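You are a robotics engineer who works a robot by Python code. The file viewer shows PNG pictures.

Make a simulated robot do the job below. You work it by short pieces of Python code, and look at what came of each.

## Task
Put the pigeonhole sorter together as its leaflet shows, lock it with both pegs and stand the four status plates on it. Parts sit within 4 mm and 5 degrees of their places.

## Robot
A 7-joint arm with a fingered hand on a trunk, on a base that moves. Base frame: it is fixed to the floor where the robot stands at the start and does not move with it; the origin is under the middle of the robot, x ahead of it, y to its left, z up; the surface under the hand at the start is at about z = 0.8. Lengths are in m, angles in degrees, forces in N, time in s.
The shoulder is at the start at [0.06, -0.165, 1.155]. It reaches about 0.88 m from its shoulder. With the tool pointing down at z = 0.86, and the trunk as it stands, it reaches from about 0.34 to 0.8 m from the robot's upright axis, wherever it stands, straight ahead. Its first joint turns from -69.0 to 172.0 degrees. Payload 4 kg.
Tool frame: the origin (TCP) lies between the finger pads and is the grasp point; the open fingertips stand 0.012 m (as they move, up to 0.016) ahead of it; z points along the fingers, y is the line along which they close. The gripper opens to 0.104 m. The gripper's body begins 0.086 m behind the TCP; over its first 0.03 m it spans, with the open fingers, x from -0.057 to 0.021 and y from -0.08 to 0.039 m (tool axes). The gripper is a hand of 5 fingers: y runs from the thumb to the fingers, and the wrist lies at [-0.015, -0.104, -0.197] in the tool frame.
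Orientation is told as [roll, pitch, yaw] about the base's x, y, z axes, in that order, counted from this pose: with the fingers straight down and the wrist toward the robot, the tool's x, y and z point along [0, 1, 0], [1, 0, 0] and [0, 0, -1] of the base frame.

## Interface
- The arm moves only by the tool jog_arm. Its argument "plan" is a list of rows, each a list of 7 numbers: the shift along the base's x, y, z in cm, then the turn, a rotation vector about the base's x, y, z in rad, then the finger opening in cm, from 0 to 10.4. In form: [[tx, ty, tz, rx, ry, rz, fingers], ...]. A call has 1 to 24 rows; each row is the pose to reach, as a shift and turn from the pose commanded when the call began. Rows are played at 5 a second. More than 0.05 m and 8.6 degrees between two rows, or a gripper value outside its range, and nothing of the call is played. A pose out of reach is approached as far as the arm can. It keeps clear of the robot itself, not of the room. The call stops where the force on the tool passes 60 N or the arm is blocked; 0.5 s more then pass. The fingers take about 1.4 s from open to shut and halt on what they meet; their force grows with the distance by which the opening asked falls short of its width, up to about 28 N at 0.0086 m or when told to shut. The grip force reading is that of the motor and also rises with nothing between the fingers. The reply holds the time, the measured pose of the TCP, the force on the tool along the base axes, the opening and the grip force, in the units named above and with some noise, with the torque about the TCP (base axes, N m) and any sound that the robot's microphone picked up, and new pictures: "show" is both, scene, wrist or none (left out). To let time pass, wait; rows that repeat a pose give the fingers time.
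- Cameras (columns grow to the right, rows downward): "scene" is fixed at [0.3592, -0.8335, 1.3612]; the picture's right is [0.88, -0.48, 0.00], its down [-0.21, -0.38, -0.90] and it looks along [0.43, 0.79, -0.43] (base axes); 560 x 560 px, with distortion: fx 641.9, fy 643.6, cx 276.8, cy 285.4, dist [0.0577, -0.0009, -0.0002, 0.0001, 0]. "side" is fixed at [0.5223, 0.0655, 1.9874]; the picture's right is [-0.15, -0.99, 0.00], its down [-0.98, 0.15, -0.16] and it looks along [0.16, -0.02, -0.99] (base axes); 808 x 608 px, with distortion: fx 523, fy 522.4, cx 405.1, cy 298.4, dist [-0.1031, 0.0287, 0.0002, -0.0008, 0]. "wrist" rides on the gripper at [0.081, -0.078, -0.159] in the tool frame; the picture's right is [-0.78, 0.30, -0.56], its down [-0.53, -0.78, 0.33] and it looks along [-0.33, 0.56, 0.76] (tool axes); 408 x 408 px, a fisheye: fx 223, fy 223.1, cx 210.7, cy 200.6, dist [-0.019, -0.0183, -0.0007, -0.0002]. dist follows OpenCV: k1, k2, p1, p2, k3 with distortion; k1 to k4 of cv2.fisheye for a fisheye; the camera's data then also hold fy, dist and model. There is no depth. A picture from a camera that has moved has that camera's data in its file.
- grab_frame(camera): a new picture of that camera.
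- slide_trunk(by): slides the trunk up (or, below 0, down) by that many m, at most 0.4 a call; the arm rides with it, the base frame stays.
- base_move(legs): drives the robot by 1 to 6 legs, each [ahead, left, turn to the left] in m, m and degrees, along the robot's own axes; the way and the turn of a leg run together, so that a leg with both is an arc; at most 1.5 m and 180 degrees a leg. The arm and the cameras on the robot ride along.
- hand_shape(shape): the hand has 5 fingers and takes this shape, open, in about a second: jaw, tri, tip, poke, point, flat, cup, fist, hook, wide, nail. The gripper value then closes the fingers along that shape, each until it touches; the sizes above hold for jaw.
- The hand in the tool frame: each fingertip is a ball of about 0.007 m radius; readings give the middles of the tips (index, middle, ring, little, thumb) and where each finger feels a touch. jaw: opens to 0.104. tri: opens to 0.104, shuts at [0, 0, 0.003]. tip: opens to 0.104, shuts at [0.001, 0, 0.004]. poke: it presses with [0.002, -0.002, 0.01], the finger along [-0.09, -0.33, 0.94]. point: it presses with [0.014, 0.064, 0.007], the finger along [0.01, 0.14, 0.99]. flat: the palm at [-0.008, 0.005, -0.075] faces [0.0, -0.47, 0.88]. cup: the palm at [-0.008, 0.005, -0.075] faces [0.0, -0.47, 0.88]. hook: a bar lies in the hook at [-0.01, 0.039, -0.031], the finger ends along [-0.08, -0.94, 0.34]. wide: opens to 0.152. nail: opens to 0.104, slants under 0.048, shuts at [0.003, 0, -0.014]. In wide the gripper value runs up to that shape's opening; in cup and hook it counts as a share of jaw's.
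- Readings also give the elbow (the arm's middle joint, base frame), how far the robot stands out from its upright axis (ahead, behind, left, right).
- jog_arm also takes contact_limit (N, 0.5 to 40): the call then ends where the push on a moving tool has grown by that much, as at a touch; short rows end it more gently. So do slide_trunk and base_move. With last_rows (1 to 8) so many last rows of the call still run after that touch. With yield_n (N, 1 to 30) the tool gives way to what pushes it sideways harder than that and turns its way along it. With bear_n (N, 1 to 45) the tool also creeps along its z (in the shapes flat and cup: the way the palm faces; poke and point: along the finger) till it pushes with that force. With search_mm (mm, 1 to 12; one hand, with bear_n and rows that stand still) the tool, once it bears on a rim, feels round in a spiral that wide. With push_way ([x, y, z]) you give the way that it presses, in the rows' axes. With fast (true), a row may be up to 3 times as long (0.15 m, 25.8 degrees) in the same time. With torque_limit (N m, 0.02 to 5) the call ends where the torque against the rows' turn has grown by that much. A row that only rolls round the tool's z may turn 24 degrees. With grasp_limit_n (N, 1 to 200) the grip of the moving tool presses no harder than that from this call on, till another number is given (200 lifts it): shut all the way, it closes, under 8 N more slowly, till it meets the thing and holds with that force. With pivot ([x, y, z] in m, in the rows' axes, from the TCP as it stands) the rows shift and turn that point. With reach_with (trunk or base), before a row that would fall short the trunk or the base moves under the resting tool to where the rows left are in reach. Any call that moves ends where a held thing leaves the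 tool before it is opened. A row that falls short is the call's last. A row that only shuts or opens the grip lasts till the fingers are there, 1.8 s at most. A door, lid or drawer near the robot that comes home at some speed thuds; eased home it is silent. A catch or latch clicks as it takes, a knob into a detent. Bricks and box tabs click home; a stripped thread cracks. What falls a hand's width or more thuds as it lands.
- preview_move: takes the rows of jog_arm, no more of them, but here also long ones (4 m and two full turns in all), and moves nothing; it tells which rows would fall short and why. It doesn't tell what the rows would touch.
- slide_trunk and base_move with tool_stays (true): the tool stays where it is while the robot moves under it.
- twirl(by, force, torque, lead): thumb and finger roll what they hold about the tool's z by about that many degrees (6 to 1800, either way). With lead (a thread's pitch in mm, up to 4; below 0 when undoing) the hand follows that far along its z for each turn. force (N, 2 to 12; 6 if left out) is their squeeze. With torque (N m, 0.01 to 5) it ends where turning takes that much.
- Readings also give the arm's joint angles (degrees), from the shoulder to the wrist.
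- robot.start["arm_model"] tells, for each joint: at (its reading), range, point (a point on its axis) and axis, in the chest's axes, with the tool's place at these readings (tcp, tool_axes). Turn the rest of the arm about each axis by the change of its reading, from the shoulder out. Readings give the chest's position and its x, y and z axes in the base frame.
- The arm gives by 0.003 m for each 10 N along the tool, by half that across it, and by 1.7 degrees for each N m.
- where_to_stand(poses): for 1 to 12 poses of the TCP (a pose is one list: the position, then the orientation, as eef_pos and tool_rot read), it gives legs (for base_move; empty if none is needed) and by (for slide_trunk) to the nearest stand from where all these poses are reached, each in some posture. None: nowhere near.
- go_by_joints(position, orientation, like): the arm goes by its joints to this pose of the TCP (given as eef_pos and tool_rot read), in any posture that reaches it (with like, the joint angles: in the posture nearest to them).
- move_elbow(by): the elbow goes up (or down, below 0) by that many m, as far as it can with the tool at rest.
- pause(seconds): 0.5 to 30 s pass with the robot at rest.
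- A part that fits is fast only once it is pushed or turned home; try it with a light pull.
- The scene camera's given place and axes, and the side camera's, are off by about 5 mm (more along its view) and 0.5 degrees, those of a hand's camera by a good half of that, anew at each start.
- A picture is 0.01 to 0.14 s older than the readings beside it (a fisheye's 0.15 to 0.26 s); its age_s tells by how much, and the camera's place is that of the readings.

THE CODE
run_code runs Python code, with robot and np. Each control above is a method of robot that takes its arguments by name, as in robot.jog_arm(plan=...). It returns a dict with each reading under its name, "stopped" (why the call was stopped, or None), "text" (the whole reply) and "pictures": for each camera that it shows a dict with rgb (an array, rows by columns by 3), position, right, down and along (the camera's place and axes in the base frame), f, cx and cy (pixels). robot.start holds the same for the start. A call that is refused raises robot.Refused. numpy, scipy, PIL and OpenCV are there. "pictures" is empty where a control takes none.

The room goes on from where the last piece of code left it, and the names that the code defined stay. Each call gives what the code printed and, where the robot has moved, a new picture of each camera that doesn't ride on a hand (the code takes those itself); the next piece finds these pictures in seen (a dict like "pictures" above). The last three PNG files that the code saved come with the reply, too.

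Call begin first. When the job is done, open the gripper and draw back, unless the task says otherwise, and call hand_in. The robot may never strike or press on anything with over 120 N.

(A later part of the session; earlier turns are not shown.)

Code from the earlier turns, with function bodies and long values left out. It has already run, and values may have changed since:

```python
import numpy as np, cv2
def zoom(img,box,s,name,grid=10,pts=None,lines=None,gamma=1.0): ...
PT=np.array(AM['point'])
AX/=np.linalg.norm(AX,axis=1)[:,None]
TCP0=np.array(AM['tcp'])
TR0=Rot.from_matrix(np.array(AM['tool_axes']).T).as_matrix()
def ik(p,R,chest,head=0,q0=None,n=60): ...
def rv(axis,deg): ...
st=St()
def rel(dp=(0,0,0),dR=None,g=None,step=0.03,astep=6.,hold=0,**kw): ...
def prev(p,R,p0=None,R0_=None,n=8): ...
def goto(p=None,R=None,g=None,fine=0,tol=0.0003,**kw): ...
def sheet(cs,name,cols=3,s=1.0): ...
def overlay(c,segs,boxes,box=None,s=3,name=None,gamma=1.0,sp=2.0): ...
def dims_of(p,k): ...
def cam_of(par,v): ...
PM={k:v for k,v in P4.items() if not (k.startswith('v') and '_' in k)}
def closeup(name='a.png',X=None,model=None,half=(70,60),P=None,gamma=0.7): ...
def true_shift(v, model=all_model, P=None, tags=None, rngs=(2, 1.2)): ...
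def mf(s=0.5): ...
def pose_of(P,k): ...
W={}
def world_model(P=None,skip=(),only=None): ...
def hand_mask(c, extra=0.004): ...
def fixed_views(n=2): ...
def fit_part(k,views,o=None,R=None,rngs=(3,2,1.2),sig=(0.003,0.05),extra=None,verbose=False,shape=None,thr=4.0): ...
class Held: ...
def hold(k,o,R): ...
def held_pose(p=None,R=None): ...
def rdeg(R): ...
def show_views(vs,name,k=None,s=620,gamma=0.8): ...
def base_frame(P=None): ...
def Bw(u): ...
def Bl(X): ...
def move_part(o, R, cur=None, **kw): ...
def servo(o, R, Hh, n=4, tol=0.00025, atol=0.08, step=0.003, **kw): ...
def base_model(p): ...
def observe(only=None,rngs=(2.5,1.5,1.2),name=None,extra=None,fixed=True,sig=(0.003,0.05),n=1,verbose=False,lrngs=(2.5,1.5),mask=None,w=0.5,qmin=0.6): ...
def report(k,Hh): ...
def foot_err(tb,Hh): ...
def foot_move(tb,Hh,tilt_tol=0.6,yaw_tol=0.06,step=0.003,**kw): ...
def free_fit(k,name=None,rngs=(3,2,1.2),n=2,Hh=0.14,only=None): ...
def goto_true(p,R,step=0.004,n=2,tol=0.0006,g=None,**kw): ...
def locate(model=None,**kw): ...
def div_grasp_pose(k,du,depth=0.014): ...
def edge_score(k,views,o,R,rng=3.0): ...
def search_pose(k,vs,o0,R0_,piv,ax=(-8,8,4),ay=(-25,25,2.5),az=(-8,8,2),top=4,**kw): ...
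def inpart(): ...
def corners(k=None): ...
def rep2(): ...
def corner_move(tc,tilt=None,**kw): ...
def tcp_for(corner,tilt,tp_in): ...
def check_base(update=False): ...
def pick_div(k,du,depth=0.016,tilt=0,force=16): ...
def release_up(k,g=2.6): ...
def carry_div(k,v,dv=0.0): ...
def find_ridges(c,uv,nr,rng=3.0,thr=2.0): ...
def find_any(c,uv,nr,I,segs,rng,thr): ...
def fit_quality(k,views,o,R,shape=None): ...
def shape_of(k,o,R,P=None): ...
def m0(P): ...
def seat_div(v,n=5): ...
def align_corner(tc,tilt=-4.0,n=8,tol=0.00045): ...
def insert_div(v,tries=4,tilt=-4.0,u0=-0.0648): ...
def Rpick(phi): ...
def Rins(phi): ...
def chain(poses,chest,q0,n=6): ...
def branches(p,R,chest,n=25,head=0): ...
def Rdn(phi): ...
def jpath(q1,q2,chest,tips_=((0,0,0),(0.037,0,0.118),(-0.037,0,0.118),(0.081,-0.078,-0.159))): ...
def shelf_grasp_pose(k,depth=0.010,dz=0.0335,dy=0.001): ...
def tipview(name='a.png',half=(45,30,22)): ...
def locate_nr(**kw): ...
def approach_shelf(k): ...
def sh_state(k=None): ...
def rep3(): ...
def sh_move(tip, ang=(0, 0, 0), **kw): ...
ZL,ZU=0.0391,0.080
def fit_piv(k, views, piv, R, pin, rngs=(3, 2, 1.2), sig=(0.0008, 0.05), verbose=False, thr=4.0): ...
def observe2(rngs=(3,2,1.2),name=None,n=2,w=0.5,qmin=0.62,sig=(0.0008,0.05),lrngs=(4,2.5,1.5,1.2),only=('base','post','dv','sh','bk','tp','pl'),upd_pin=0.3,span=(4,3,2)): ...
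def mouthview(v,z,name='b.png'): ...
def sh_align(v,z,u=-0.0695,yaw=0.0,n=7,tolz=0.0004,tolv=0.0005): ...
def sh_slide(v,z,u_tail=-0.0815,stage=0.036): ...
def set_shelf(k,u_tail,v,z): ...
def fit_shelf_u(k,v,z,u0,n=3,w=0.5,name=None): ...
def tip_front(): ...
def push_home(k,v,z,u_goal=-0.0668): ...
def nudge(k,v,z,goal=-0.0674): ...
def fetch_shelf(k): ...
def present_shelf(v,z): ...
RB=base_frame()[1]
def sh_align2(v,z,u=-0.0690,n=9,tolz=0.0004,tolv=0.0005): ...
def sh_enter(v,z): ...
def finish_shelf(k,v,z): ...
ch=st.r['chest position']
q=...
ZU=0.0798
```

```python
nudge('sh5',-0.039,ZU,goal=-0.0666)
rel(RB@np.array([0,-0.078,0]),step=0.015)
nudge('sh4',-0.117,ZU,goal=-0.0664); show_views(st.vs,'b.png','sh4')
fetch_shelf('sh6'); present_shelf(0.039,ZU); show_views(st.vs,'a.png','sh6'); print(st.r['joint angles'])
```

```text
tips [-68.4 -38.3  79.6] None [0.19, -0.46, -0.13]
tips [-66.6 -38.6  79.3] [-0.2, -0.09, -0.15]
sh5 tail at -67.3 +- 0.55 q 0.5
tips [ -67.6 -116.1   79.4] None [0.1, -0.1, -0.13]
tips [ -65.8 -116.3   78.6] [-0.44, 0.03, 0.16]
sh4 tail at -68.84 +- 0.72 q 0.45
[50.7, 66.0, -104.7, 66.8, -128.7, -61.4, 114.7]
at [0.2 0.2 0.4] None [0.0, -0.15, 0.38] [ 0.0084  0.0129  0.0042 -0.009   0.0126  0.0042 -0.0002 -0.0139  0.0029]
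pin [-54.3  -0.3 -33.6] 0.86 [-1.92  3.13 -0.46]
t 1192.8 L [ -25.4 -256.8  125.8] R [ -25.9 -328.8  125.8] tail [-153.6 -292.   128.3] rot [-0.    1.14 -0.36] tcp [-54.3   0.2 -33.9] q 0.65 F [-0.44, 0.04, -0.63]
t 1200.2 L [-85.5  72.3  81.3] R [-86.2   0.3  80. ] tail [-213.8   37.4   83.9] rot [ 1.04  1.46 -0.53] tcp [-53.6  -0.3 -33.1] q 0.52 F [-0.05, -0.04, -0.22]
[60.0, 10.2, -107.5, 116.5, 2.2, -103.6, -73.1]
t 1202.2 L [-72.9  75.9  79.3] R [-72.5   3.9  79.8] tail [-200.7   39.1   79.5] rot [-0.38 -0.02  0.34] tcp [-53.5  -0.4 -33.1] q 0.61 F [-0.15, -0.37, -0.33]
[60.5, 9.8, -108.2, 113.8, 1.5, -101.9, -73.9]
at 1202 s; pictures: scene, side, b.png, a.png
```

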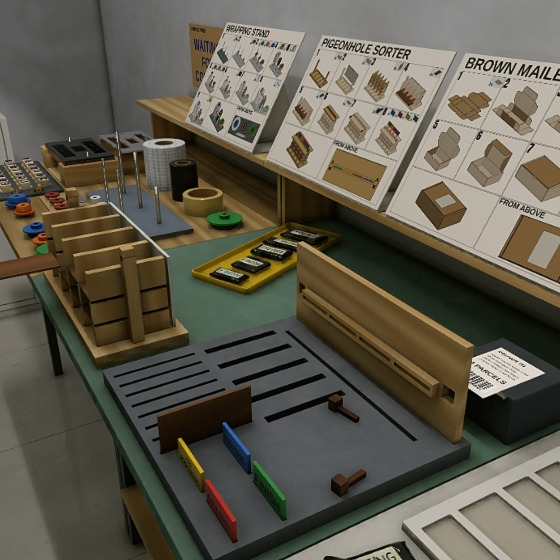

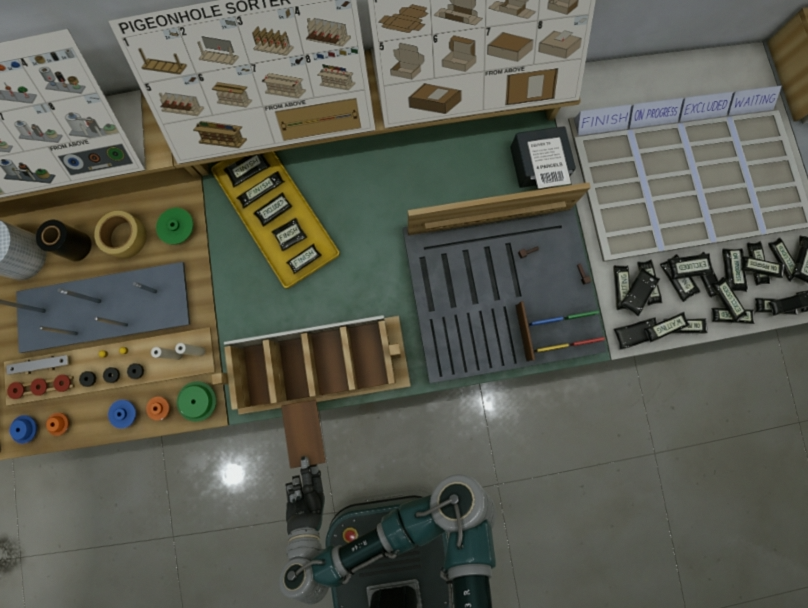

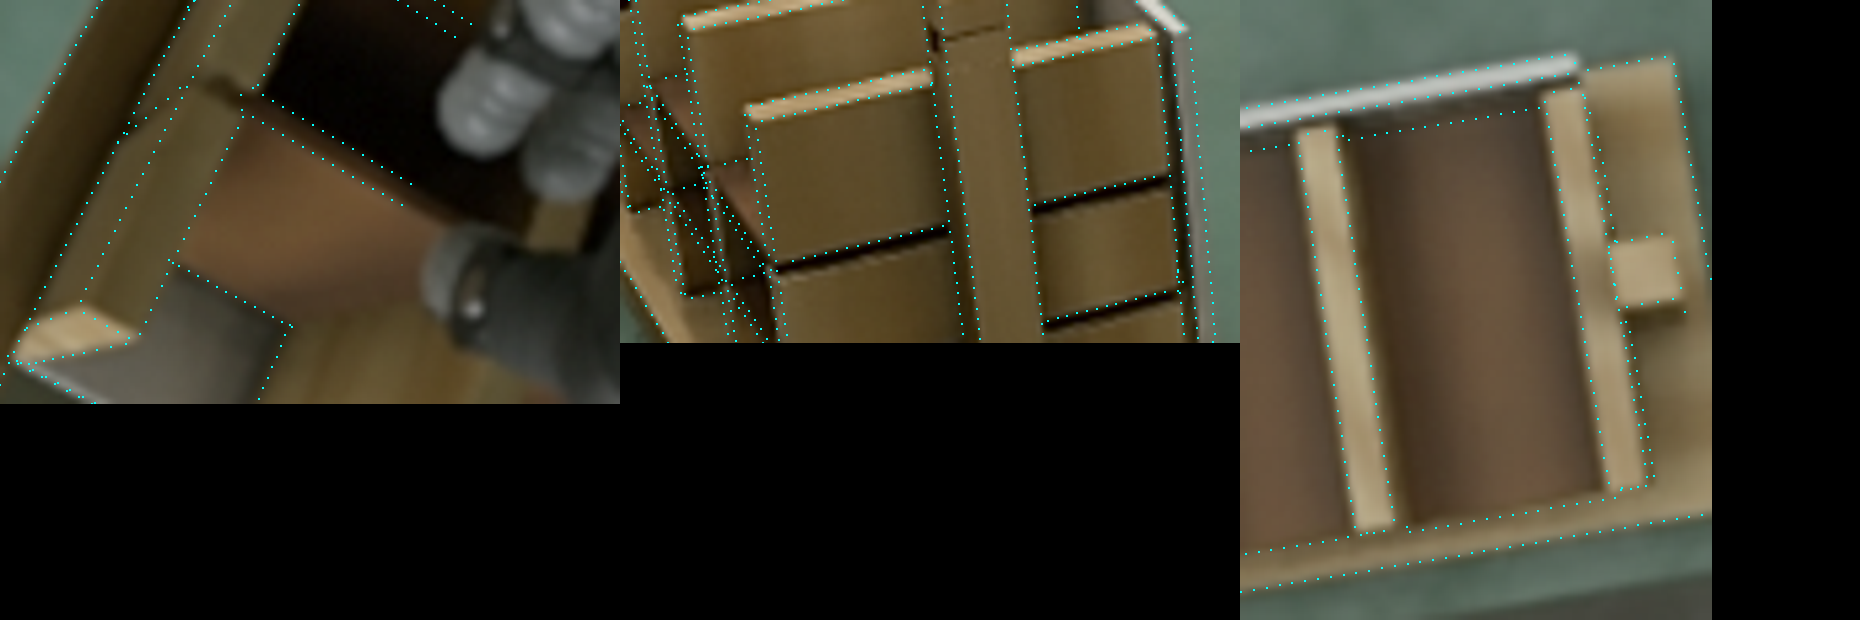

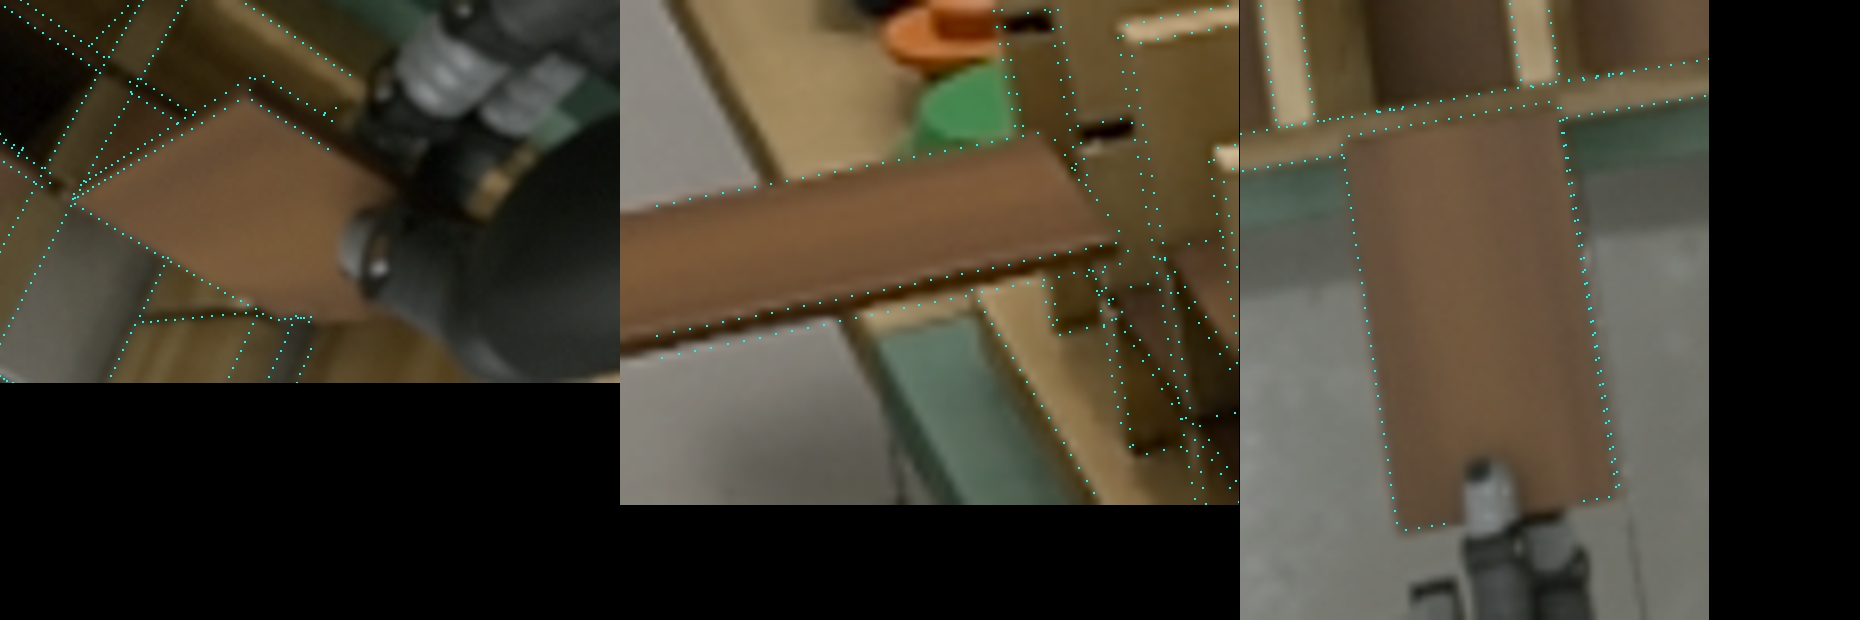

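```python
def finish_shelf(k,v,z,goal=-0.0670):
    ok=sh_enter(v,z); print('enter',ok, st.r['joint angles'])
    if ok: ok=sh_slide(v,z); print('slide',ok)
    if ok:
        push_home(k,v,z); nudge(k,v,z,goal=goal); show_views(st.vs,'a.png',k)
    return ok
finish_shelf('sh6',0.039,ZU)
```

```text
t 1203.4 L [-70.3  74.8  78.7] R [-69.9   2.8  79.2] tail [-198.1   38.    78.9] rot [-0.4  -0.06  0.32] tcp [-53.6  -0.5 -33.1] q 0.53 F [-0.05, -0.04, 0.08]
t 1204.6 L [-69.5  76.8  78.7] R [-68.8   4.9  77.5] tail [-197.2   39.6   79.8] rot [0.94 0.73 0.56] tcp [-53.6  -0.4 -32.9] q 0.54 F [-0.06, -0.06, 0.02]
t 1205.8 L [-70.4  75.   80.7] R [-69.7   3.   80.6] tail [-198.    37.7   81.6] rot [0.13 0.44 0.61] tcp [-53.5  -0.4 -32.9] q 0.5 F [0.07, 0.5, 0.05]
t 1206.8 L [-70.5  74.7  80.7] R [-69.6   2.7  80.8] tail [-198.    37.1   81.3] rot [-0.06  0.25  0.72] tcp [-53.5  -0.4 -33. ] q 0.53 F [0.24, -0.05, -0.23]
t 1207.8 L [-70.4  74.2  80.4] R [-69.6   2.2  80.5] tail [-198.    36.7   80.9] rot [-0.03  0.2   0.69] tcp [-53.6  -0.5 -33.1] q 0.52 F [-0.03, -0.04, -0.44]
t 1209.0 L [-70.9  75.5  79.3] R [-69.7   3.5  79.9] tail [-198.3   37.4   80. ] rot [-0.46  0.18  0.95] tcp [-53.5  -0.5 -33.2] q 0.51 F [0.15, -0.18, -0.28]
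t 1212.9 L [-60.3  75.6  78.8] R [-59.1   3.7  79. ] tail [-187.7   37.5   79.5] rot [-0.11  0.26  0.94] tcp [-53.5  -0.5 -33.1] q 0.54 F [-0.24, 0.23, -0.7]
enter True [61.3, 10.2, -107.8, 112.3, 2.1, -100.3, -74.9]
t 1216.7 L [-24.2  75.9  78.8] R [-23.6   3.9  78.7] tail [-151.9   38.8   78.6] rot [ 0.07 -0.08  0.5 ] tcp [-53.5  -0.5 -33.4] q 0.53 F [-0.12, 0.23, -0.38]
t 1220.2 L [11.7 78.1 78.8] R [13.1  6.1 77.8] tail [-115.5   39.6   80.5] rot [0.8  0.99 1.13] tcp [-53.6  -0.5 -33.7] q 0.5 F [-0.64, 0.05, -1.61]
t 1224.1 L [45.4 77.9 78.8] R [46.6  5.9 77.2] tail [-82.   39.6  78.8] rot [1.27 0.36 1.  ] tcp [-53.5  -0.5 -33.8] q 0.52 F [0.22, 0.08, 0.0]
slide True
sh6 tail at -71.27 +- 0.79 q 0.53
tips [-70.4  38.8  80.7] None [0.25, -0.03, 0.17]
tips [-67.3  38.8  79. ] None [-0.07, -0.1, -0.16]
sh6 tail at -69.51 +- 0.7 q 0.43
at 1241 s; pictures: scene, side, a.png
```

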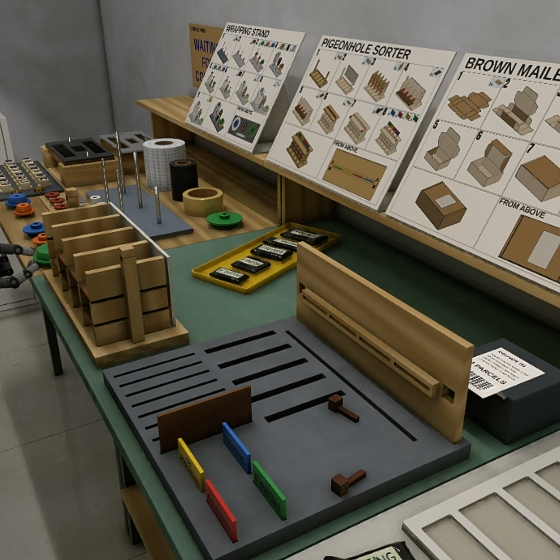

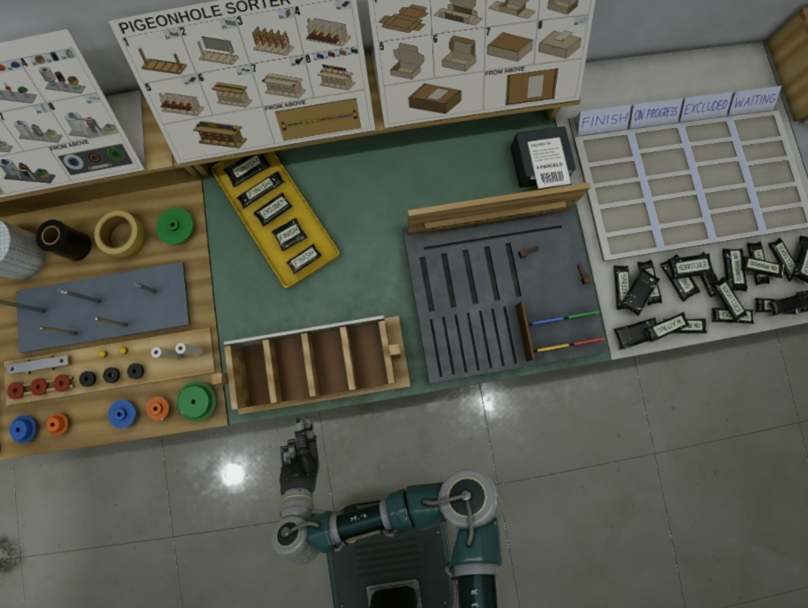

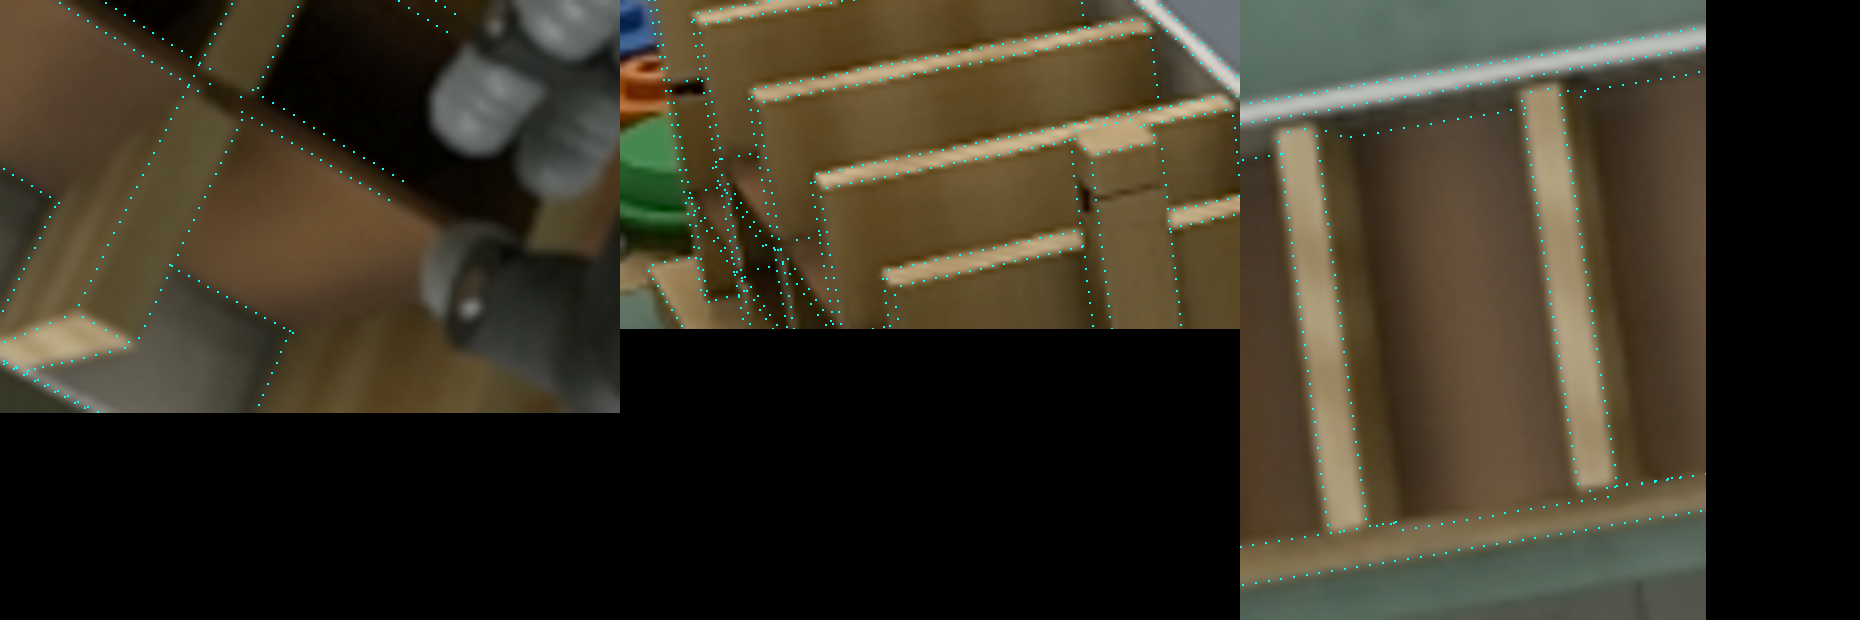

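```python
print(Rpick(0).round(2)); p=shelf_grasp_pose('sh7'); print(p, W['sh7'], W['ply'], dims_of(PM,'ply'))
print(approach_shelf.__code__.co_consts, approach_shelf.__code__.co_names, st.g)
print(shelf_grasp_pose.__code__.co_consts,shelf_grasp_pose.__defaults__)
```

```text
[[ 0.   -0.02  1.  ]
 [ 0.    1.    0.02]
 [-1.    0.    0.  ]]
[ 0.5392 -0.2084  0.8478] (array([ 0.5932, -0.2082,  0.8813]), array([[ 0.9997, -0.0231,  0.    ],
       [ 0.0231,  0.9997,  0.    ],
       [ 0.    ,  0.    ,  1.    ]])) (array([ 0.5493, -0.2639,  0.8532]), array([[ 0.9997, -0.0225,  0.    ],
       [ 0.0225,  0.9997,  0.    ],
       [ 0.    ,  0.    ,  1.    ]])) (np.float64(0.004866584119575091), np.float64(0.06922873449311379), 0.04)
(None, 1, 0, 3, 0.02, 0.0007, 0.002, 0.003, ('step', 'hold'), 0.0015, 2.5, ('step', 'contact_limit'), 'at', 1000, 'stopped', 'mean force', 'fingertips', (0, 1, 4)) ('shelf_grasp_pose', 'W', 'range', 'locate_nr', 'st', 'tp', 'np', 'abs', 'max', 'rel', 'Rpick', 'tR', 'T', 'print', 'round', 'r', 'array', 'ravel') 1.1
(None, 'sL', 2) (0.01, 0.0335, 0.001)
at 1241 s; pictures: none, as the robot has not moved
```

```python
shelf_grasp_pose.__defaults__=(0.0082,0.032,0.001)
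print(shelf_grasp_pose('sh7'))
fetch_shelf('sh7'); present_shelf(0.117,ZU); show_views(st.vs,'a.png','sh7'); print(st.r['joint angles'])
```

```text
[ 0.5374 -0.2085  0.8493]
[47.2, 65.9, -100.0, 61.0, -132.4, -64.4, 119.7]
at [1.4 0.4 1.1] None [-0.3, -0.05, -0.27] [ 0.0077  0.0121  0.0043 -0.009   0.0134  0.003  -0.0009 -0.013   0.0036]
pin [-54.9   0.2 -31.3] 0.73 [-3.03  5.72 -0.07]
t 1280.9 L [ -25.8 -262.5  123.5] R [ -30.2 -334.3  121.3] tail [-155.6 -290.8  128.5] rot [ 1.89  2.66 -3.44] tcp [-54.4   0.4 -31.7] q 0.75 F [-0.17, 0.1, -0.42]
t 1289.6 L [-87.  154.6  83.8] R [-85.3  82.6  85.1] tail [-214.1  115.6   83.9] rot [-1.04 -0.22  1.35] tcp [-54.2   0.3 -31.4] q 0.64 F [0.13, 0.49, 0.12]
[58.1, -2.0, -105.7, 105.2, 2.4, -103.8, -77.8]
t 1291.6 L [-73.8 153.3  78.5] R [-73.7  81.3  79.3] tail [-201.7  117.    79.9] rot [-0.63  0.43  0.13] tcp [-54.3   0.1 -31.5] q 0.69 F [0.23, -0.06, -0.31]
[55.4, -1.7, -102.7, 102.3, -0.1, -102.3, -80.2]
at 1292 s; pictures: scene, side, a.png
```

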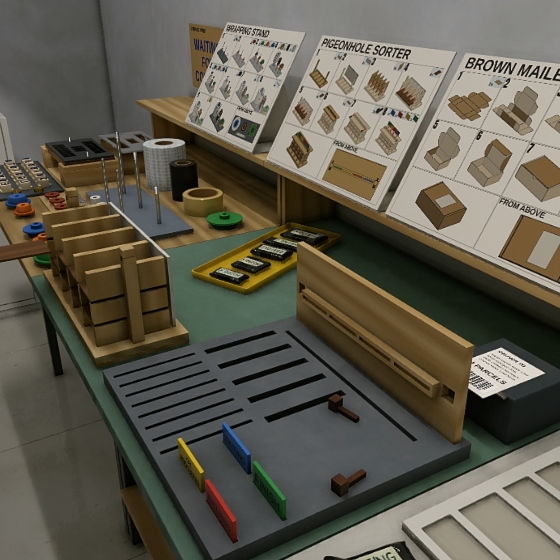

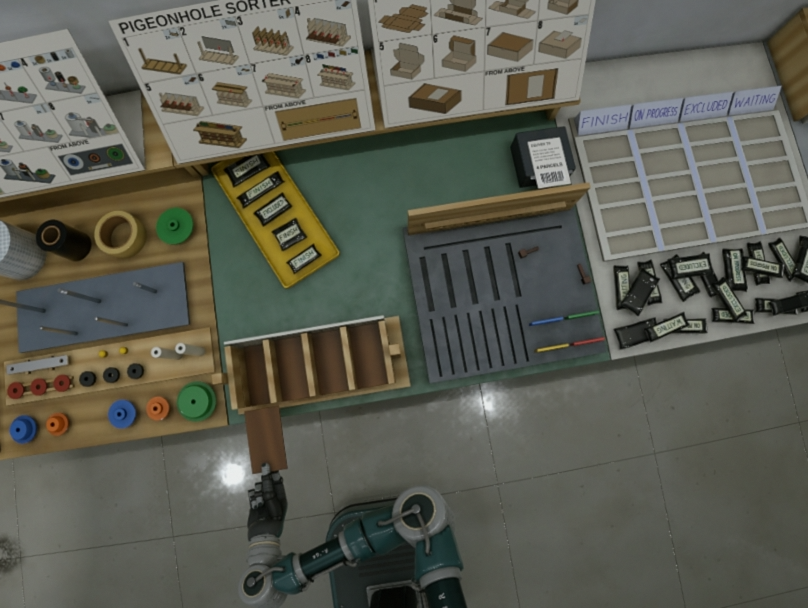

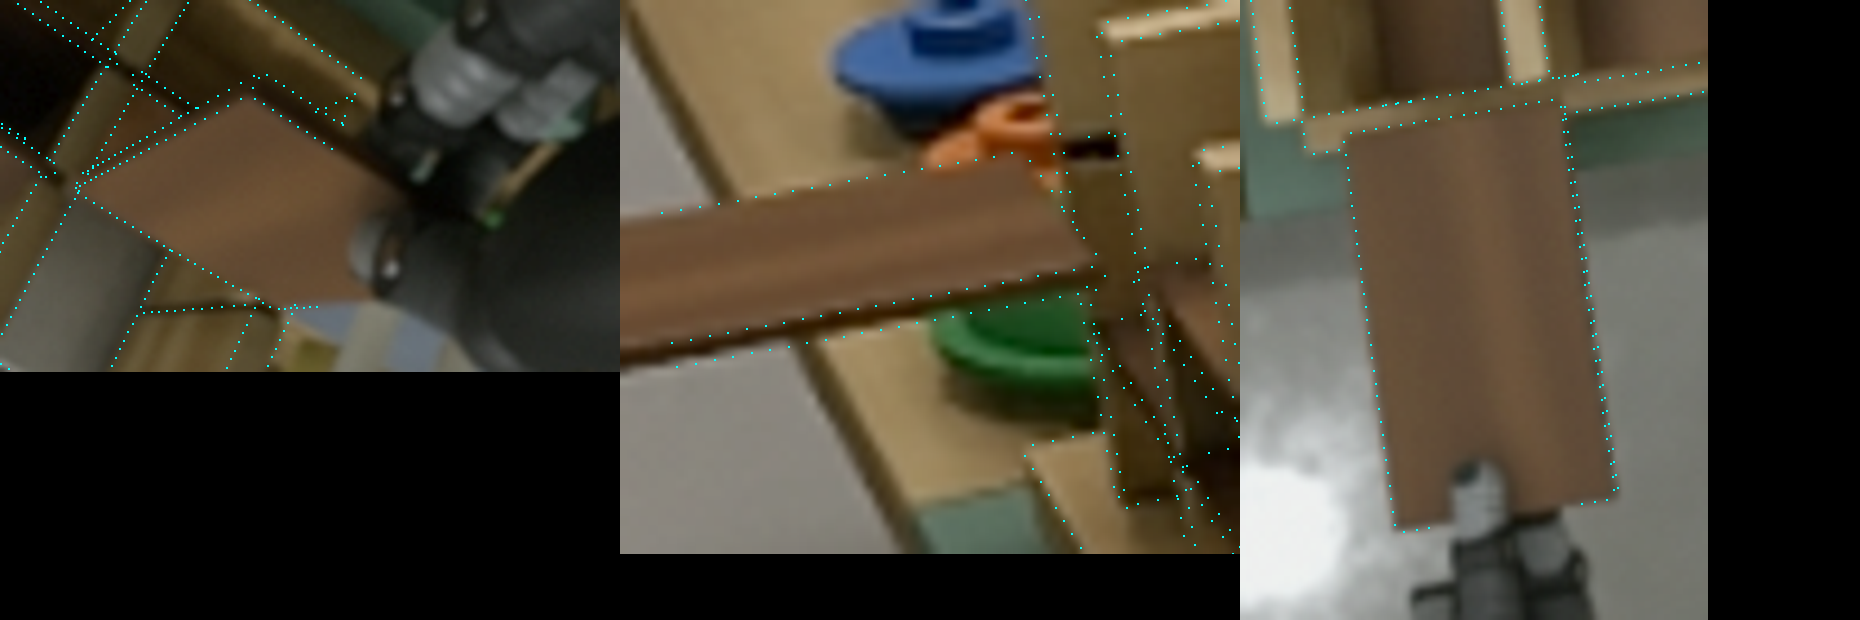

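```python
finish_shelf('sh7',0.117,ZU)
```

```text
t 1292.8 L [-69.4 151.7  78.9] R [-70.4  79.7  80.7] tail [-197.9  117.4   80. ] rot [-1.44  0.1  -0.74] tcp [-54.    0.1 -31.3] q 0.62 F [0.18, 0.02, -0.5]
t 1294.1 L [-69.  152.4  79.5] R [-70.5  80.4  79.6] tail [-197.7  119.    80.2] rot [-0.11  0.3  -1.16] tcp [-54.    0.  -31.3] q 0.75 F [0.14, -0.42, -0.58]
t 1295.1 L [-69.1 152.3  79.6] R [-70.5  80.4  79.7] tail [-197.8  118.9   80.1] rot [-0.01  0.18 -1.14] tcp [-54.    0.1 -31.4] q 0.7 F [-0.12, 0.21, -0.43]
t 1296.1 L [-69.7 153.   80.2] R [-71.2  81.   80.3] tail [-198.4  119.8   80.9] rot [-0.08  0.3  -1.26] tcp [-53.9   0.1 -31.2] q 0.72 F [0.05, 0.01, -0.89]
t 1297.3 L [-70.1 152.8  79.2] R [-69.9  80.8  79.2] tail [-198.   116.7   80.1] rot [-0.03  0.4   0.08] tcp [-53.9   0.1 -31.2] q 0.71 F [0.01, -0.14, -0.57]
t 1298.3 L [-70.2 153.3  79.8] R [-69.8  81.3  79.6] tail [-198.   116.6   80.7] rot [0.13 0.44 0.31] tcp [-53.9   0.2 -31.3] q 0.66 F [0.29, 0.16, -0.91]
t 1302.2 L [-60.  154.1  79.4] R [-59.5  82.1  79.3] tail [-187.8  117.2   80.6] rot [0.04 0.56 0.4 ] tcp [-53.8   0.1 -31.4] q 0.65 F [0.2, -0.2, -0.27]
enter True [56.3, -0.1, -101.7, 102.2, 0.4, -98.5, -80.5]
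t 1305.7 L [-23.8 154.2  79. ] R [-22.7  82.2  78.6] tail [-151.2  116.1   80.5] rot [0.31 0.78 0.94] tcp [-53.7   0.3 -31.5] q 0.64 F [-0.19, 0.14, -0.5]
t 1309.2 L [ 13.1 154.5  79. ] R [13.3 82.5 79. ] tail [-114.8  118.2   78.8] rot [ 0.02 -0.08  0.14] tcp [-53.6   0.2 -31.4] q 0.54 F [-0.23, -0.24, 0.23]
t 1312.4 L [ 45.2 153.1  78.6] R [46.1 81.2 78.4] tail [-82.3 115.6  79.3] rot [0.14 0.36 0.7 ] tcp [-53.6   0.3 -31.4] q 0.62 F [-0.17, 0.16, -0.75]
slide True
sh7 tail at -70.96 +- 0.74 q 0.62
tips [-70.3 117.8  79.4] None [-0.17, 0.26, 0.06]
tips [-69.1 116.6  79.8] None [-0.1, -0.13, 0.17]
tips [-65.9 116.8  79.1] [0.08, 0.01, 0.3]
sh7 tail at -66.06 +- 0.6 q 0.63
at 1331 s; pictures: scene, side, a.png
```

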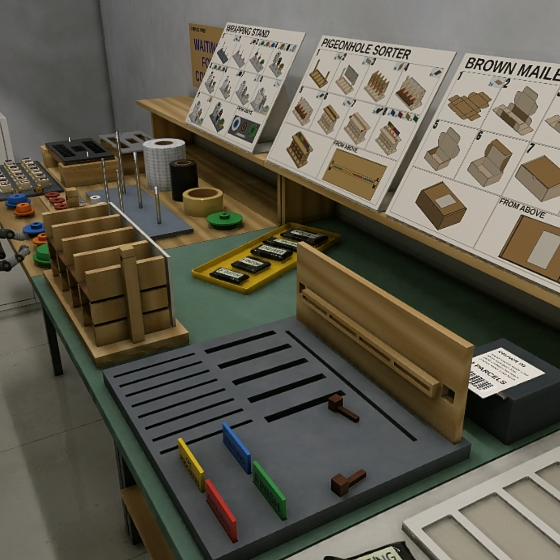

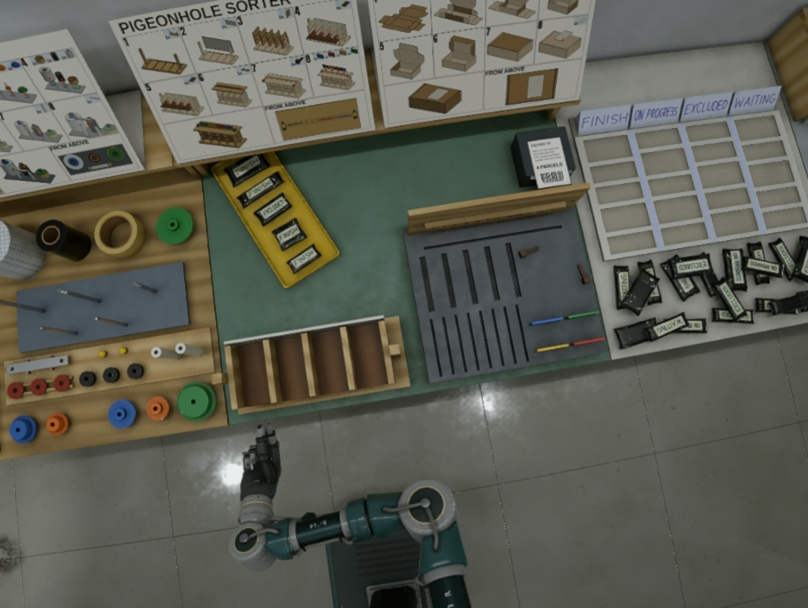

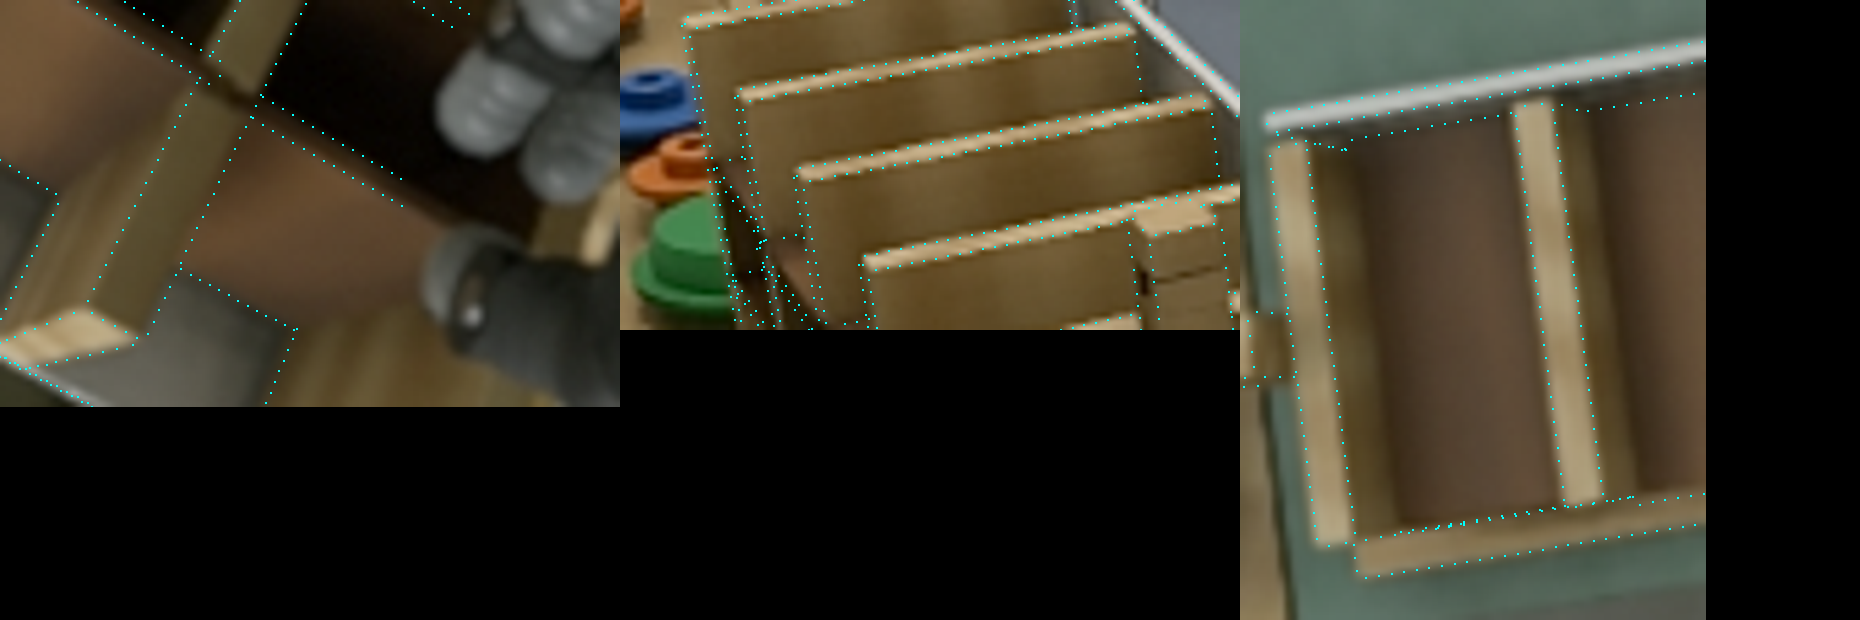

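```python
import pickle
pickle.dump({'PM':PM,'W':W},open('pm2.pkl','wb'))
print('flange axis in tool',(TR0.T@AX[6]).round(3), 'wrist',(TR0.T@(PT[5]-TCP0)).round(3))
print({k:(Bl(W[k][0])*1000).round(1) for k in W if k[:2] in('bk','dv')})
print({k:round(float(PM[k]),4) for k in PM if k[0] in 'tpb' and not k.startswith('pl') and not k.startswith('bk')})
goto((0.45,0.33,1.06),Rins(0))
Rv=rv((0,1,0),35)@Rins(0)
print(prev((0.58,0.33,1.04),Rv))
```

```text
flange axis in tool [-0.     0.602  0.799] wrist [-0.015 -0.104 -0.197]
{'bk': array([ 65.5,   0.3, 129.6]), 'dv0': array([ -4.8,  77.5, 130.1]), 'dv1': array([ -4.6, 155.7, 130.2]), 'dv2': array([ -4.7,   0. , 130. ]), 'dv3': array([ -4.9, -78.1, 130.1]), 'dv4': array([  -4.6, -156.2,  130. ])}
{'bx': 0.5887, 'by': 0.2502, 'bz': 0.8226, 'byaw': 0.0214, 'bLx': 0.1588, 'bLy': 0.385, 'bT': 0.018, 'pu': -0.0041, 'pv': 0.1724, 'ph': 0.1649, 'psx': 0.0196, 'psy': 0.0194, 'pT': 0.0049, 'pL': 0.0692, 'pH': 0.04, 'tT': 0.0122, 'tL': 0.3845, 'tW': 0.158, 'tpx': 0.8626, 'tpy': -0.1815, 'tpz': 0.9673, 'tpyaw': 0.0214, 'tprx': 0.0, 'tpry': -0.0086}
every row is in reach
fingertips at the last pose, as now bent (base frame): [[0.575, 0.323, 1.027], [0.575, 0.34, 1.028], [0.538, 0.354, 1.078], [0.533, 0.366, 1.084], [0.59, 0.331, 1.05]]
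at 1333 s; pictures: scene, side
```

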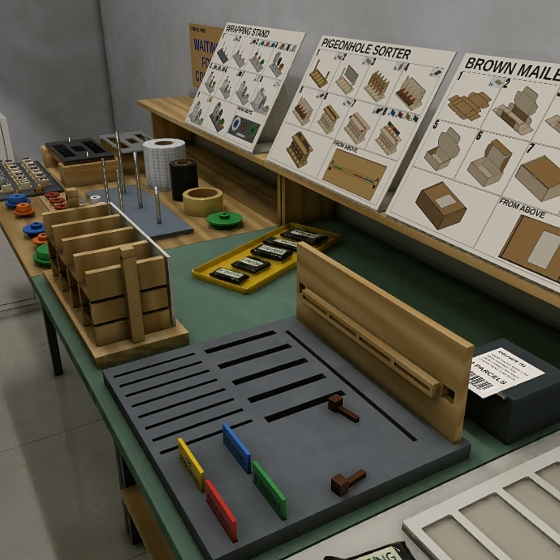

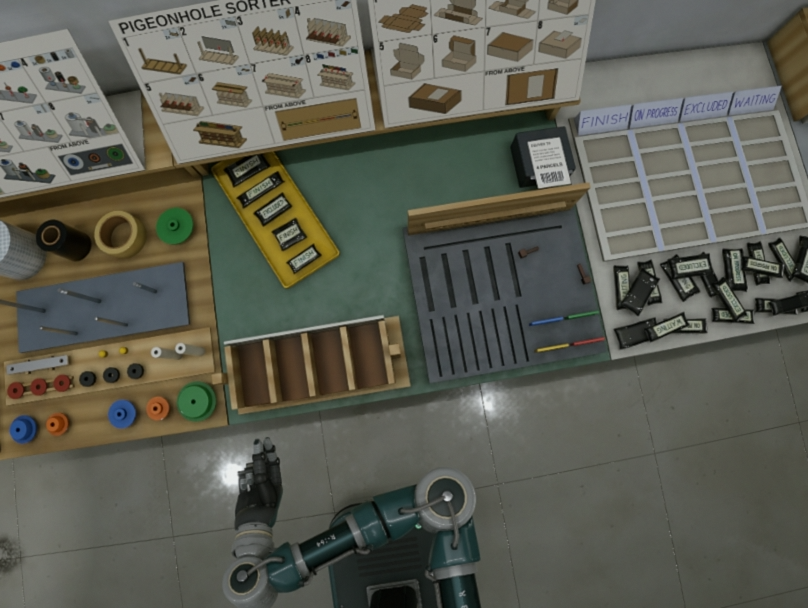

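```python
SV=[]
for y in (0.40,0.30,0.19):
    goto((0.60,y,1.05),Rv,step=0.02); SV.append(locate_nr(n=3)); print(st.r['joint angles'],(st.tp-st.p).round(4))
sg,bx=world_model()
ims=[overlay(cam_of(PM,v),sg,bx,box=(0,0,408,408),s=900,gamma=0.7) for v in SV]
sheet(ims[:2],'a.png',cols=2)
sheet([zoom(v,(0,0,408,408),2.2,None,grid=0,gamma=0.7) for v in SV[:2]],'b.png',cols=2)
```

```text
[87.5, -14.1, -79.7, 48.2, 65.1, -86.8, -120.2] [-0.0002 -0.0014 -0.0001]
[88.6, 4.3, -84.5, 69.3, 70.9, -86.0, -115.6] [ 0.0002 -0.0025 -0.    ]
[87.1, 21.7, -82.7, 83.0, 71.4, -86.1, -120.1] [ 0.0007 -0.0007  0.0003]
at 1340 s; pictures: scene, side, a.png, b.png
```

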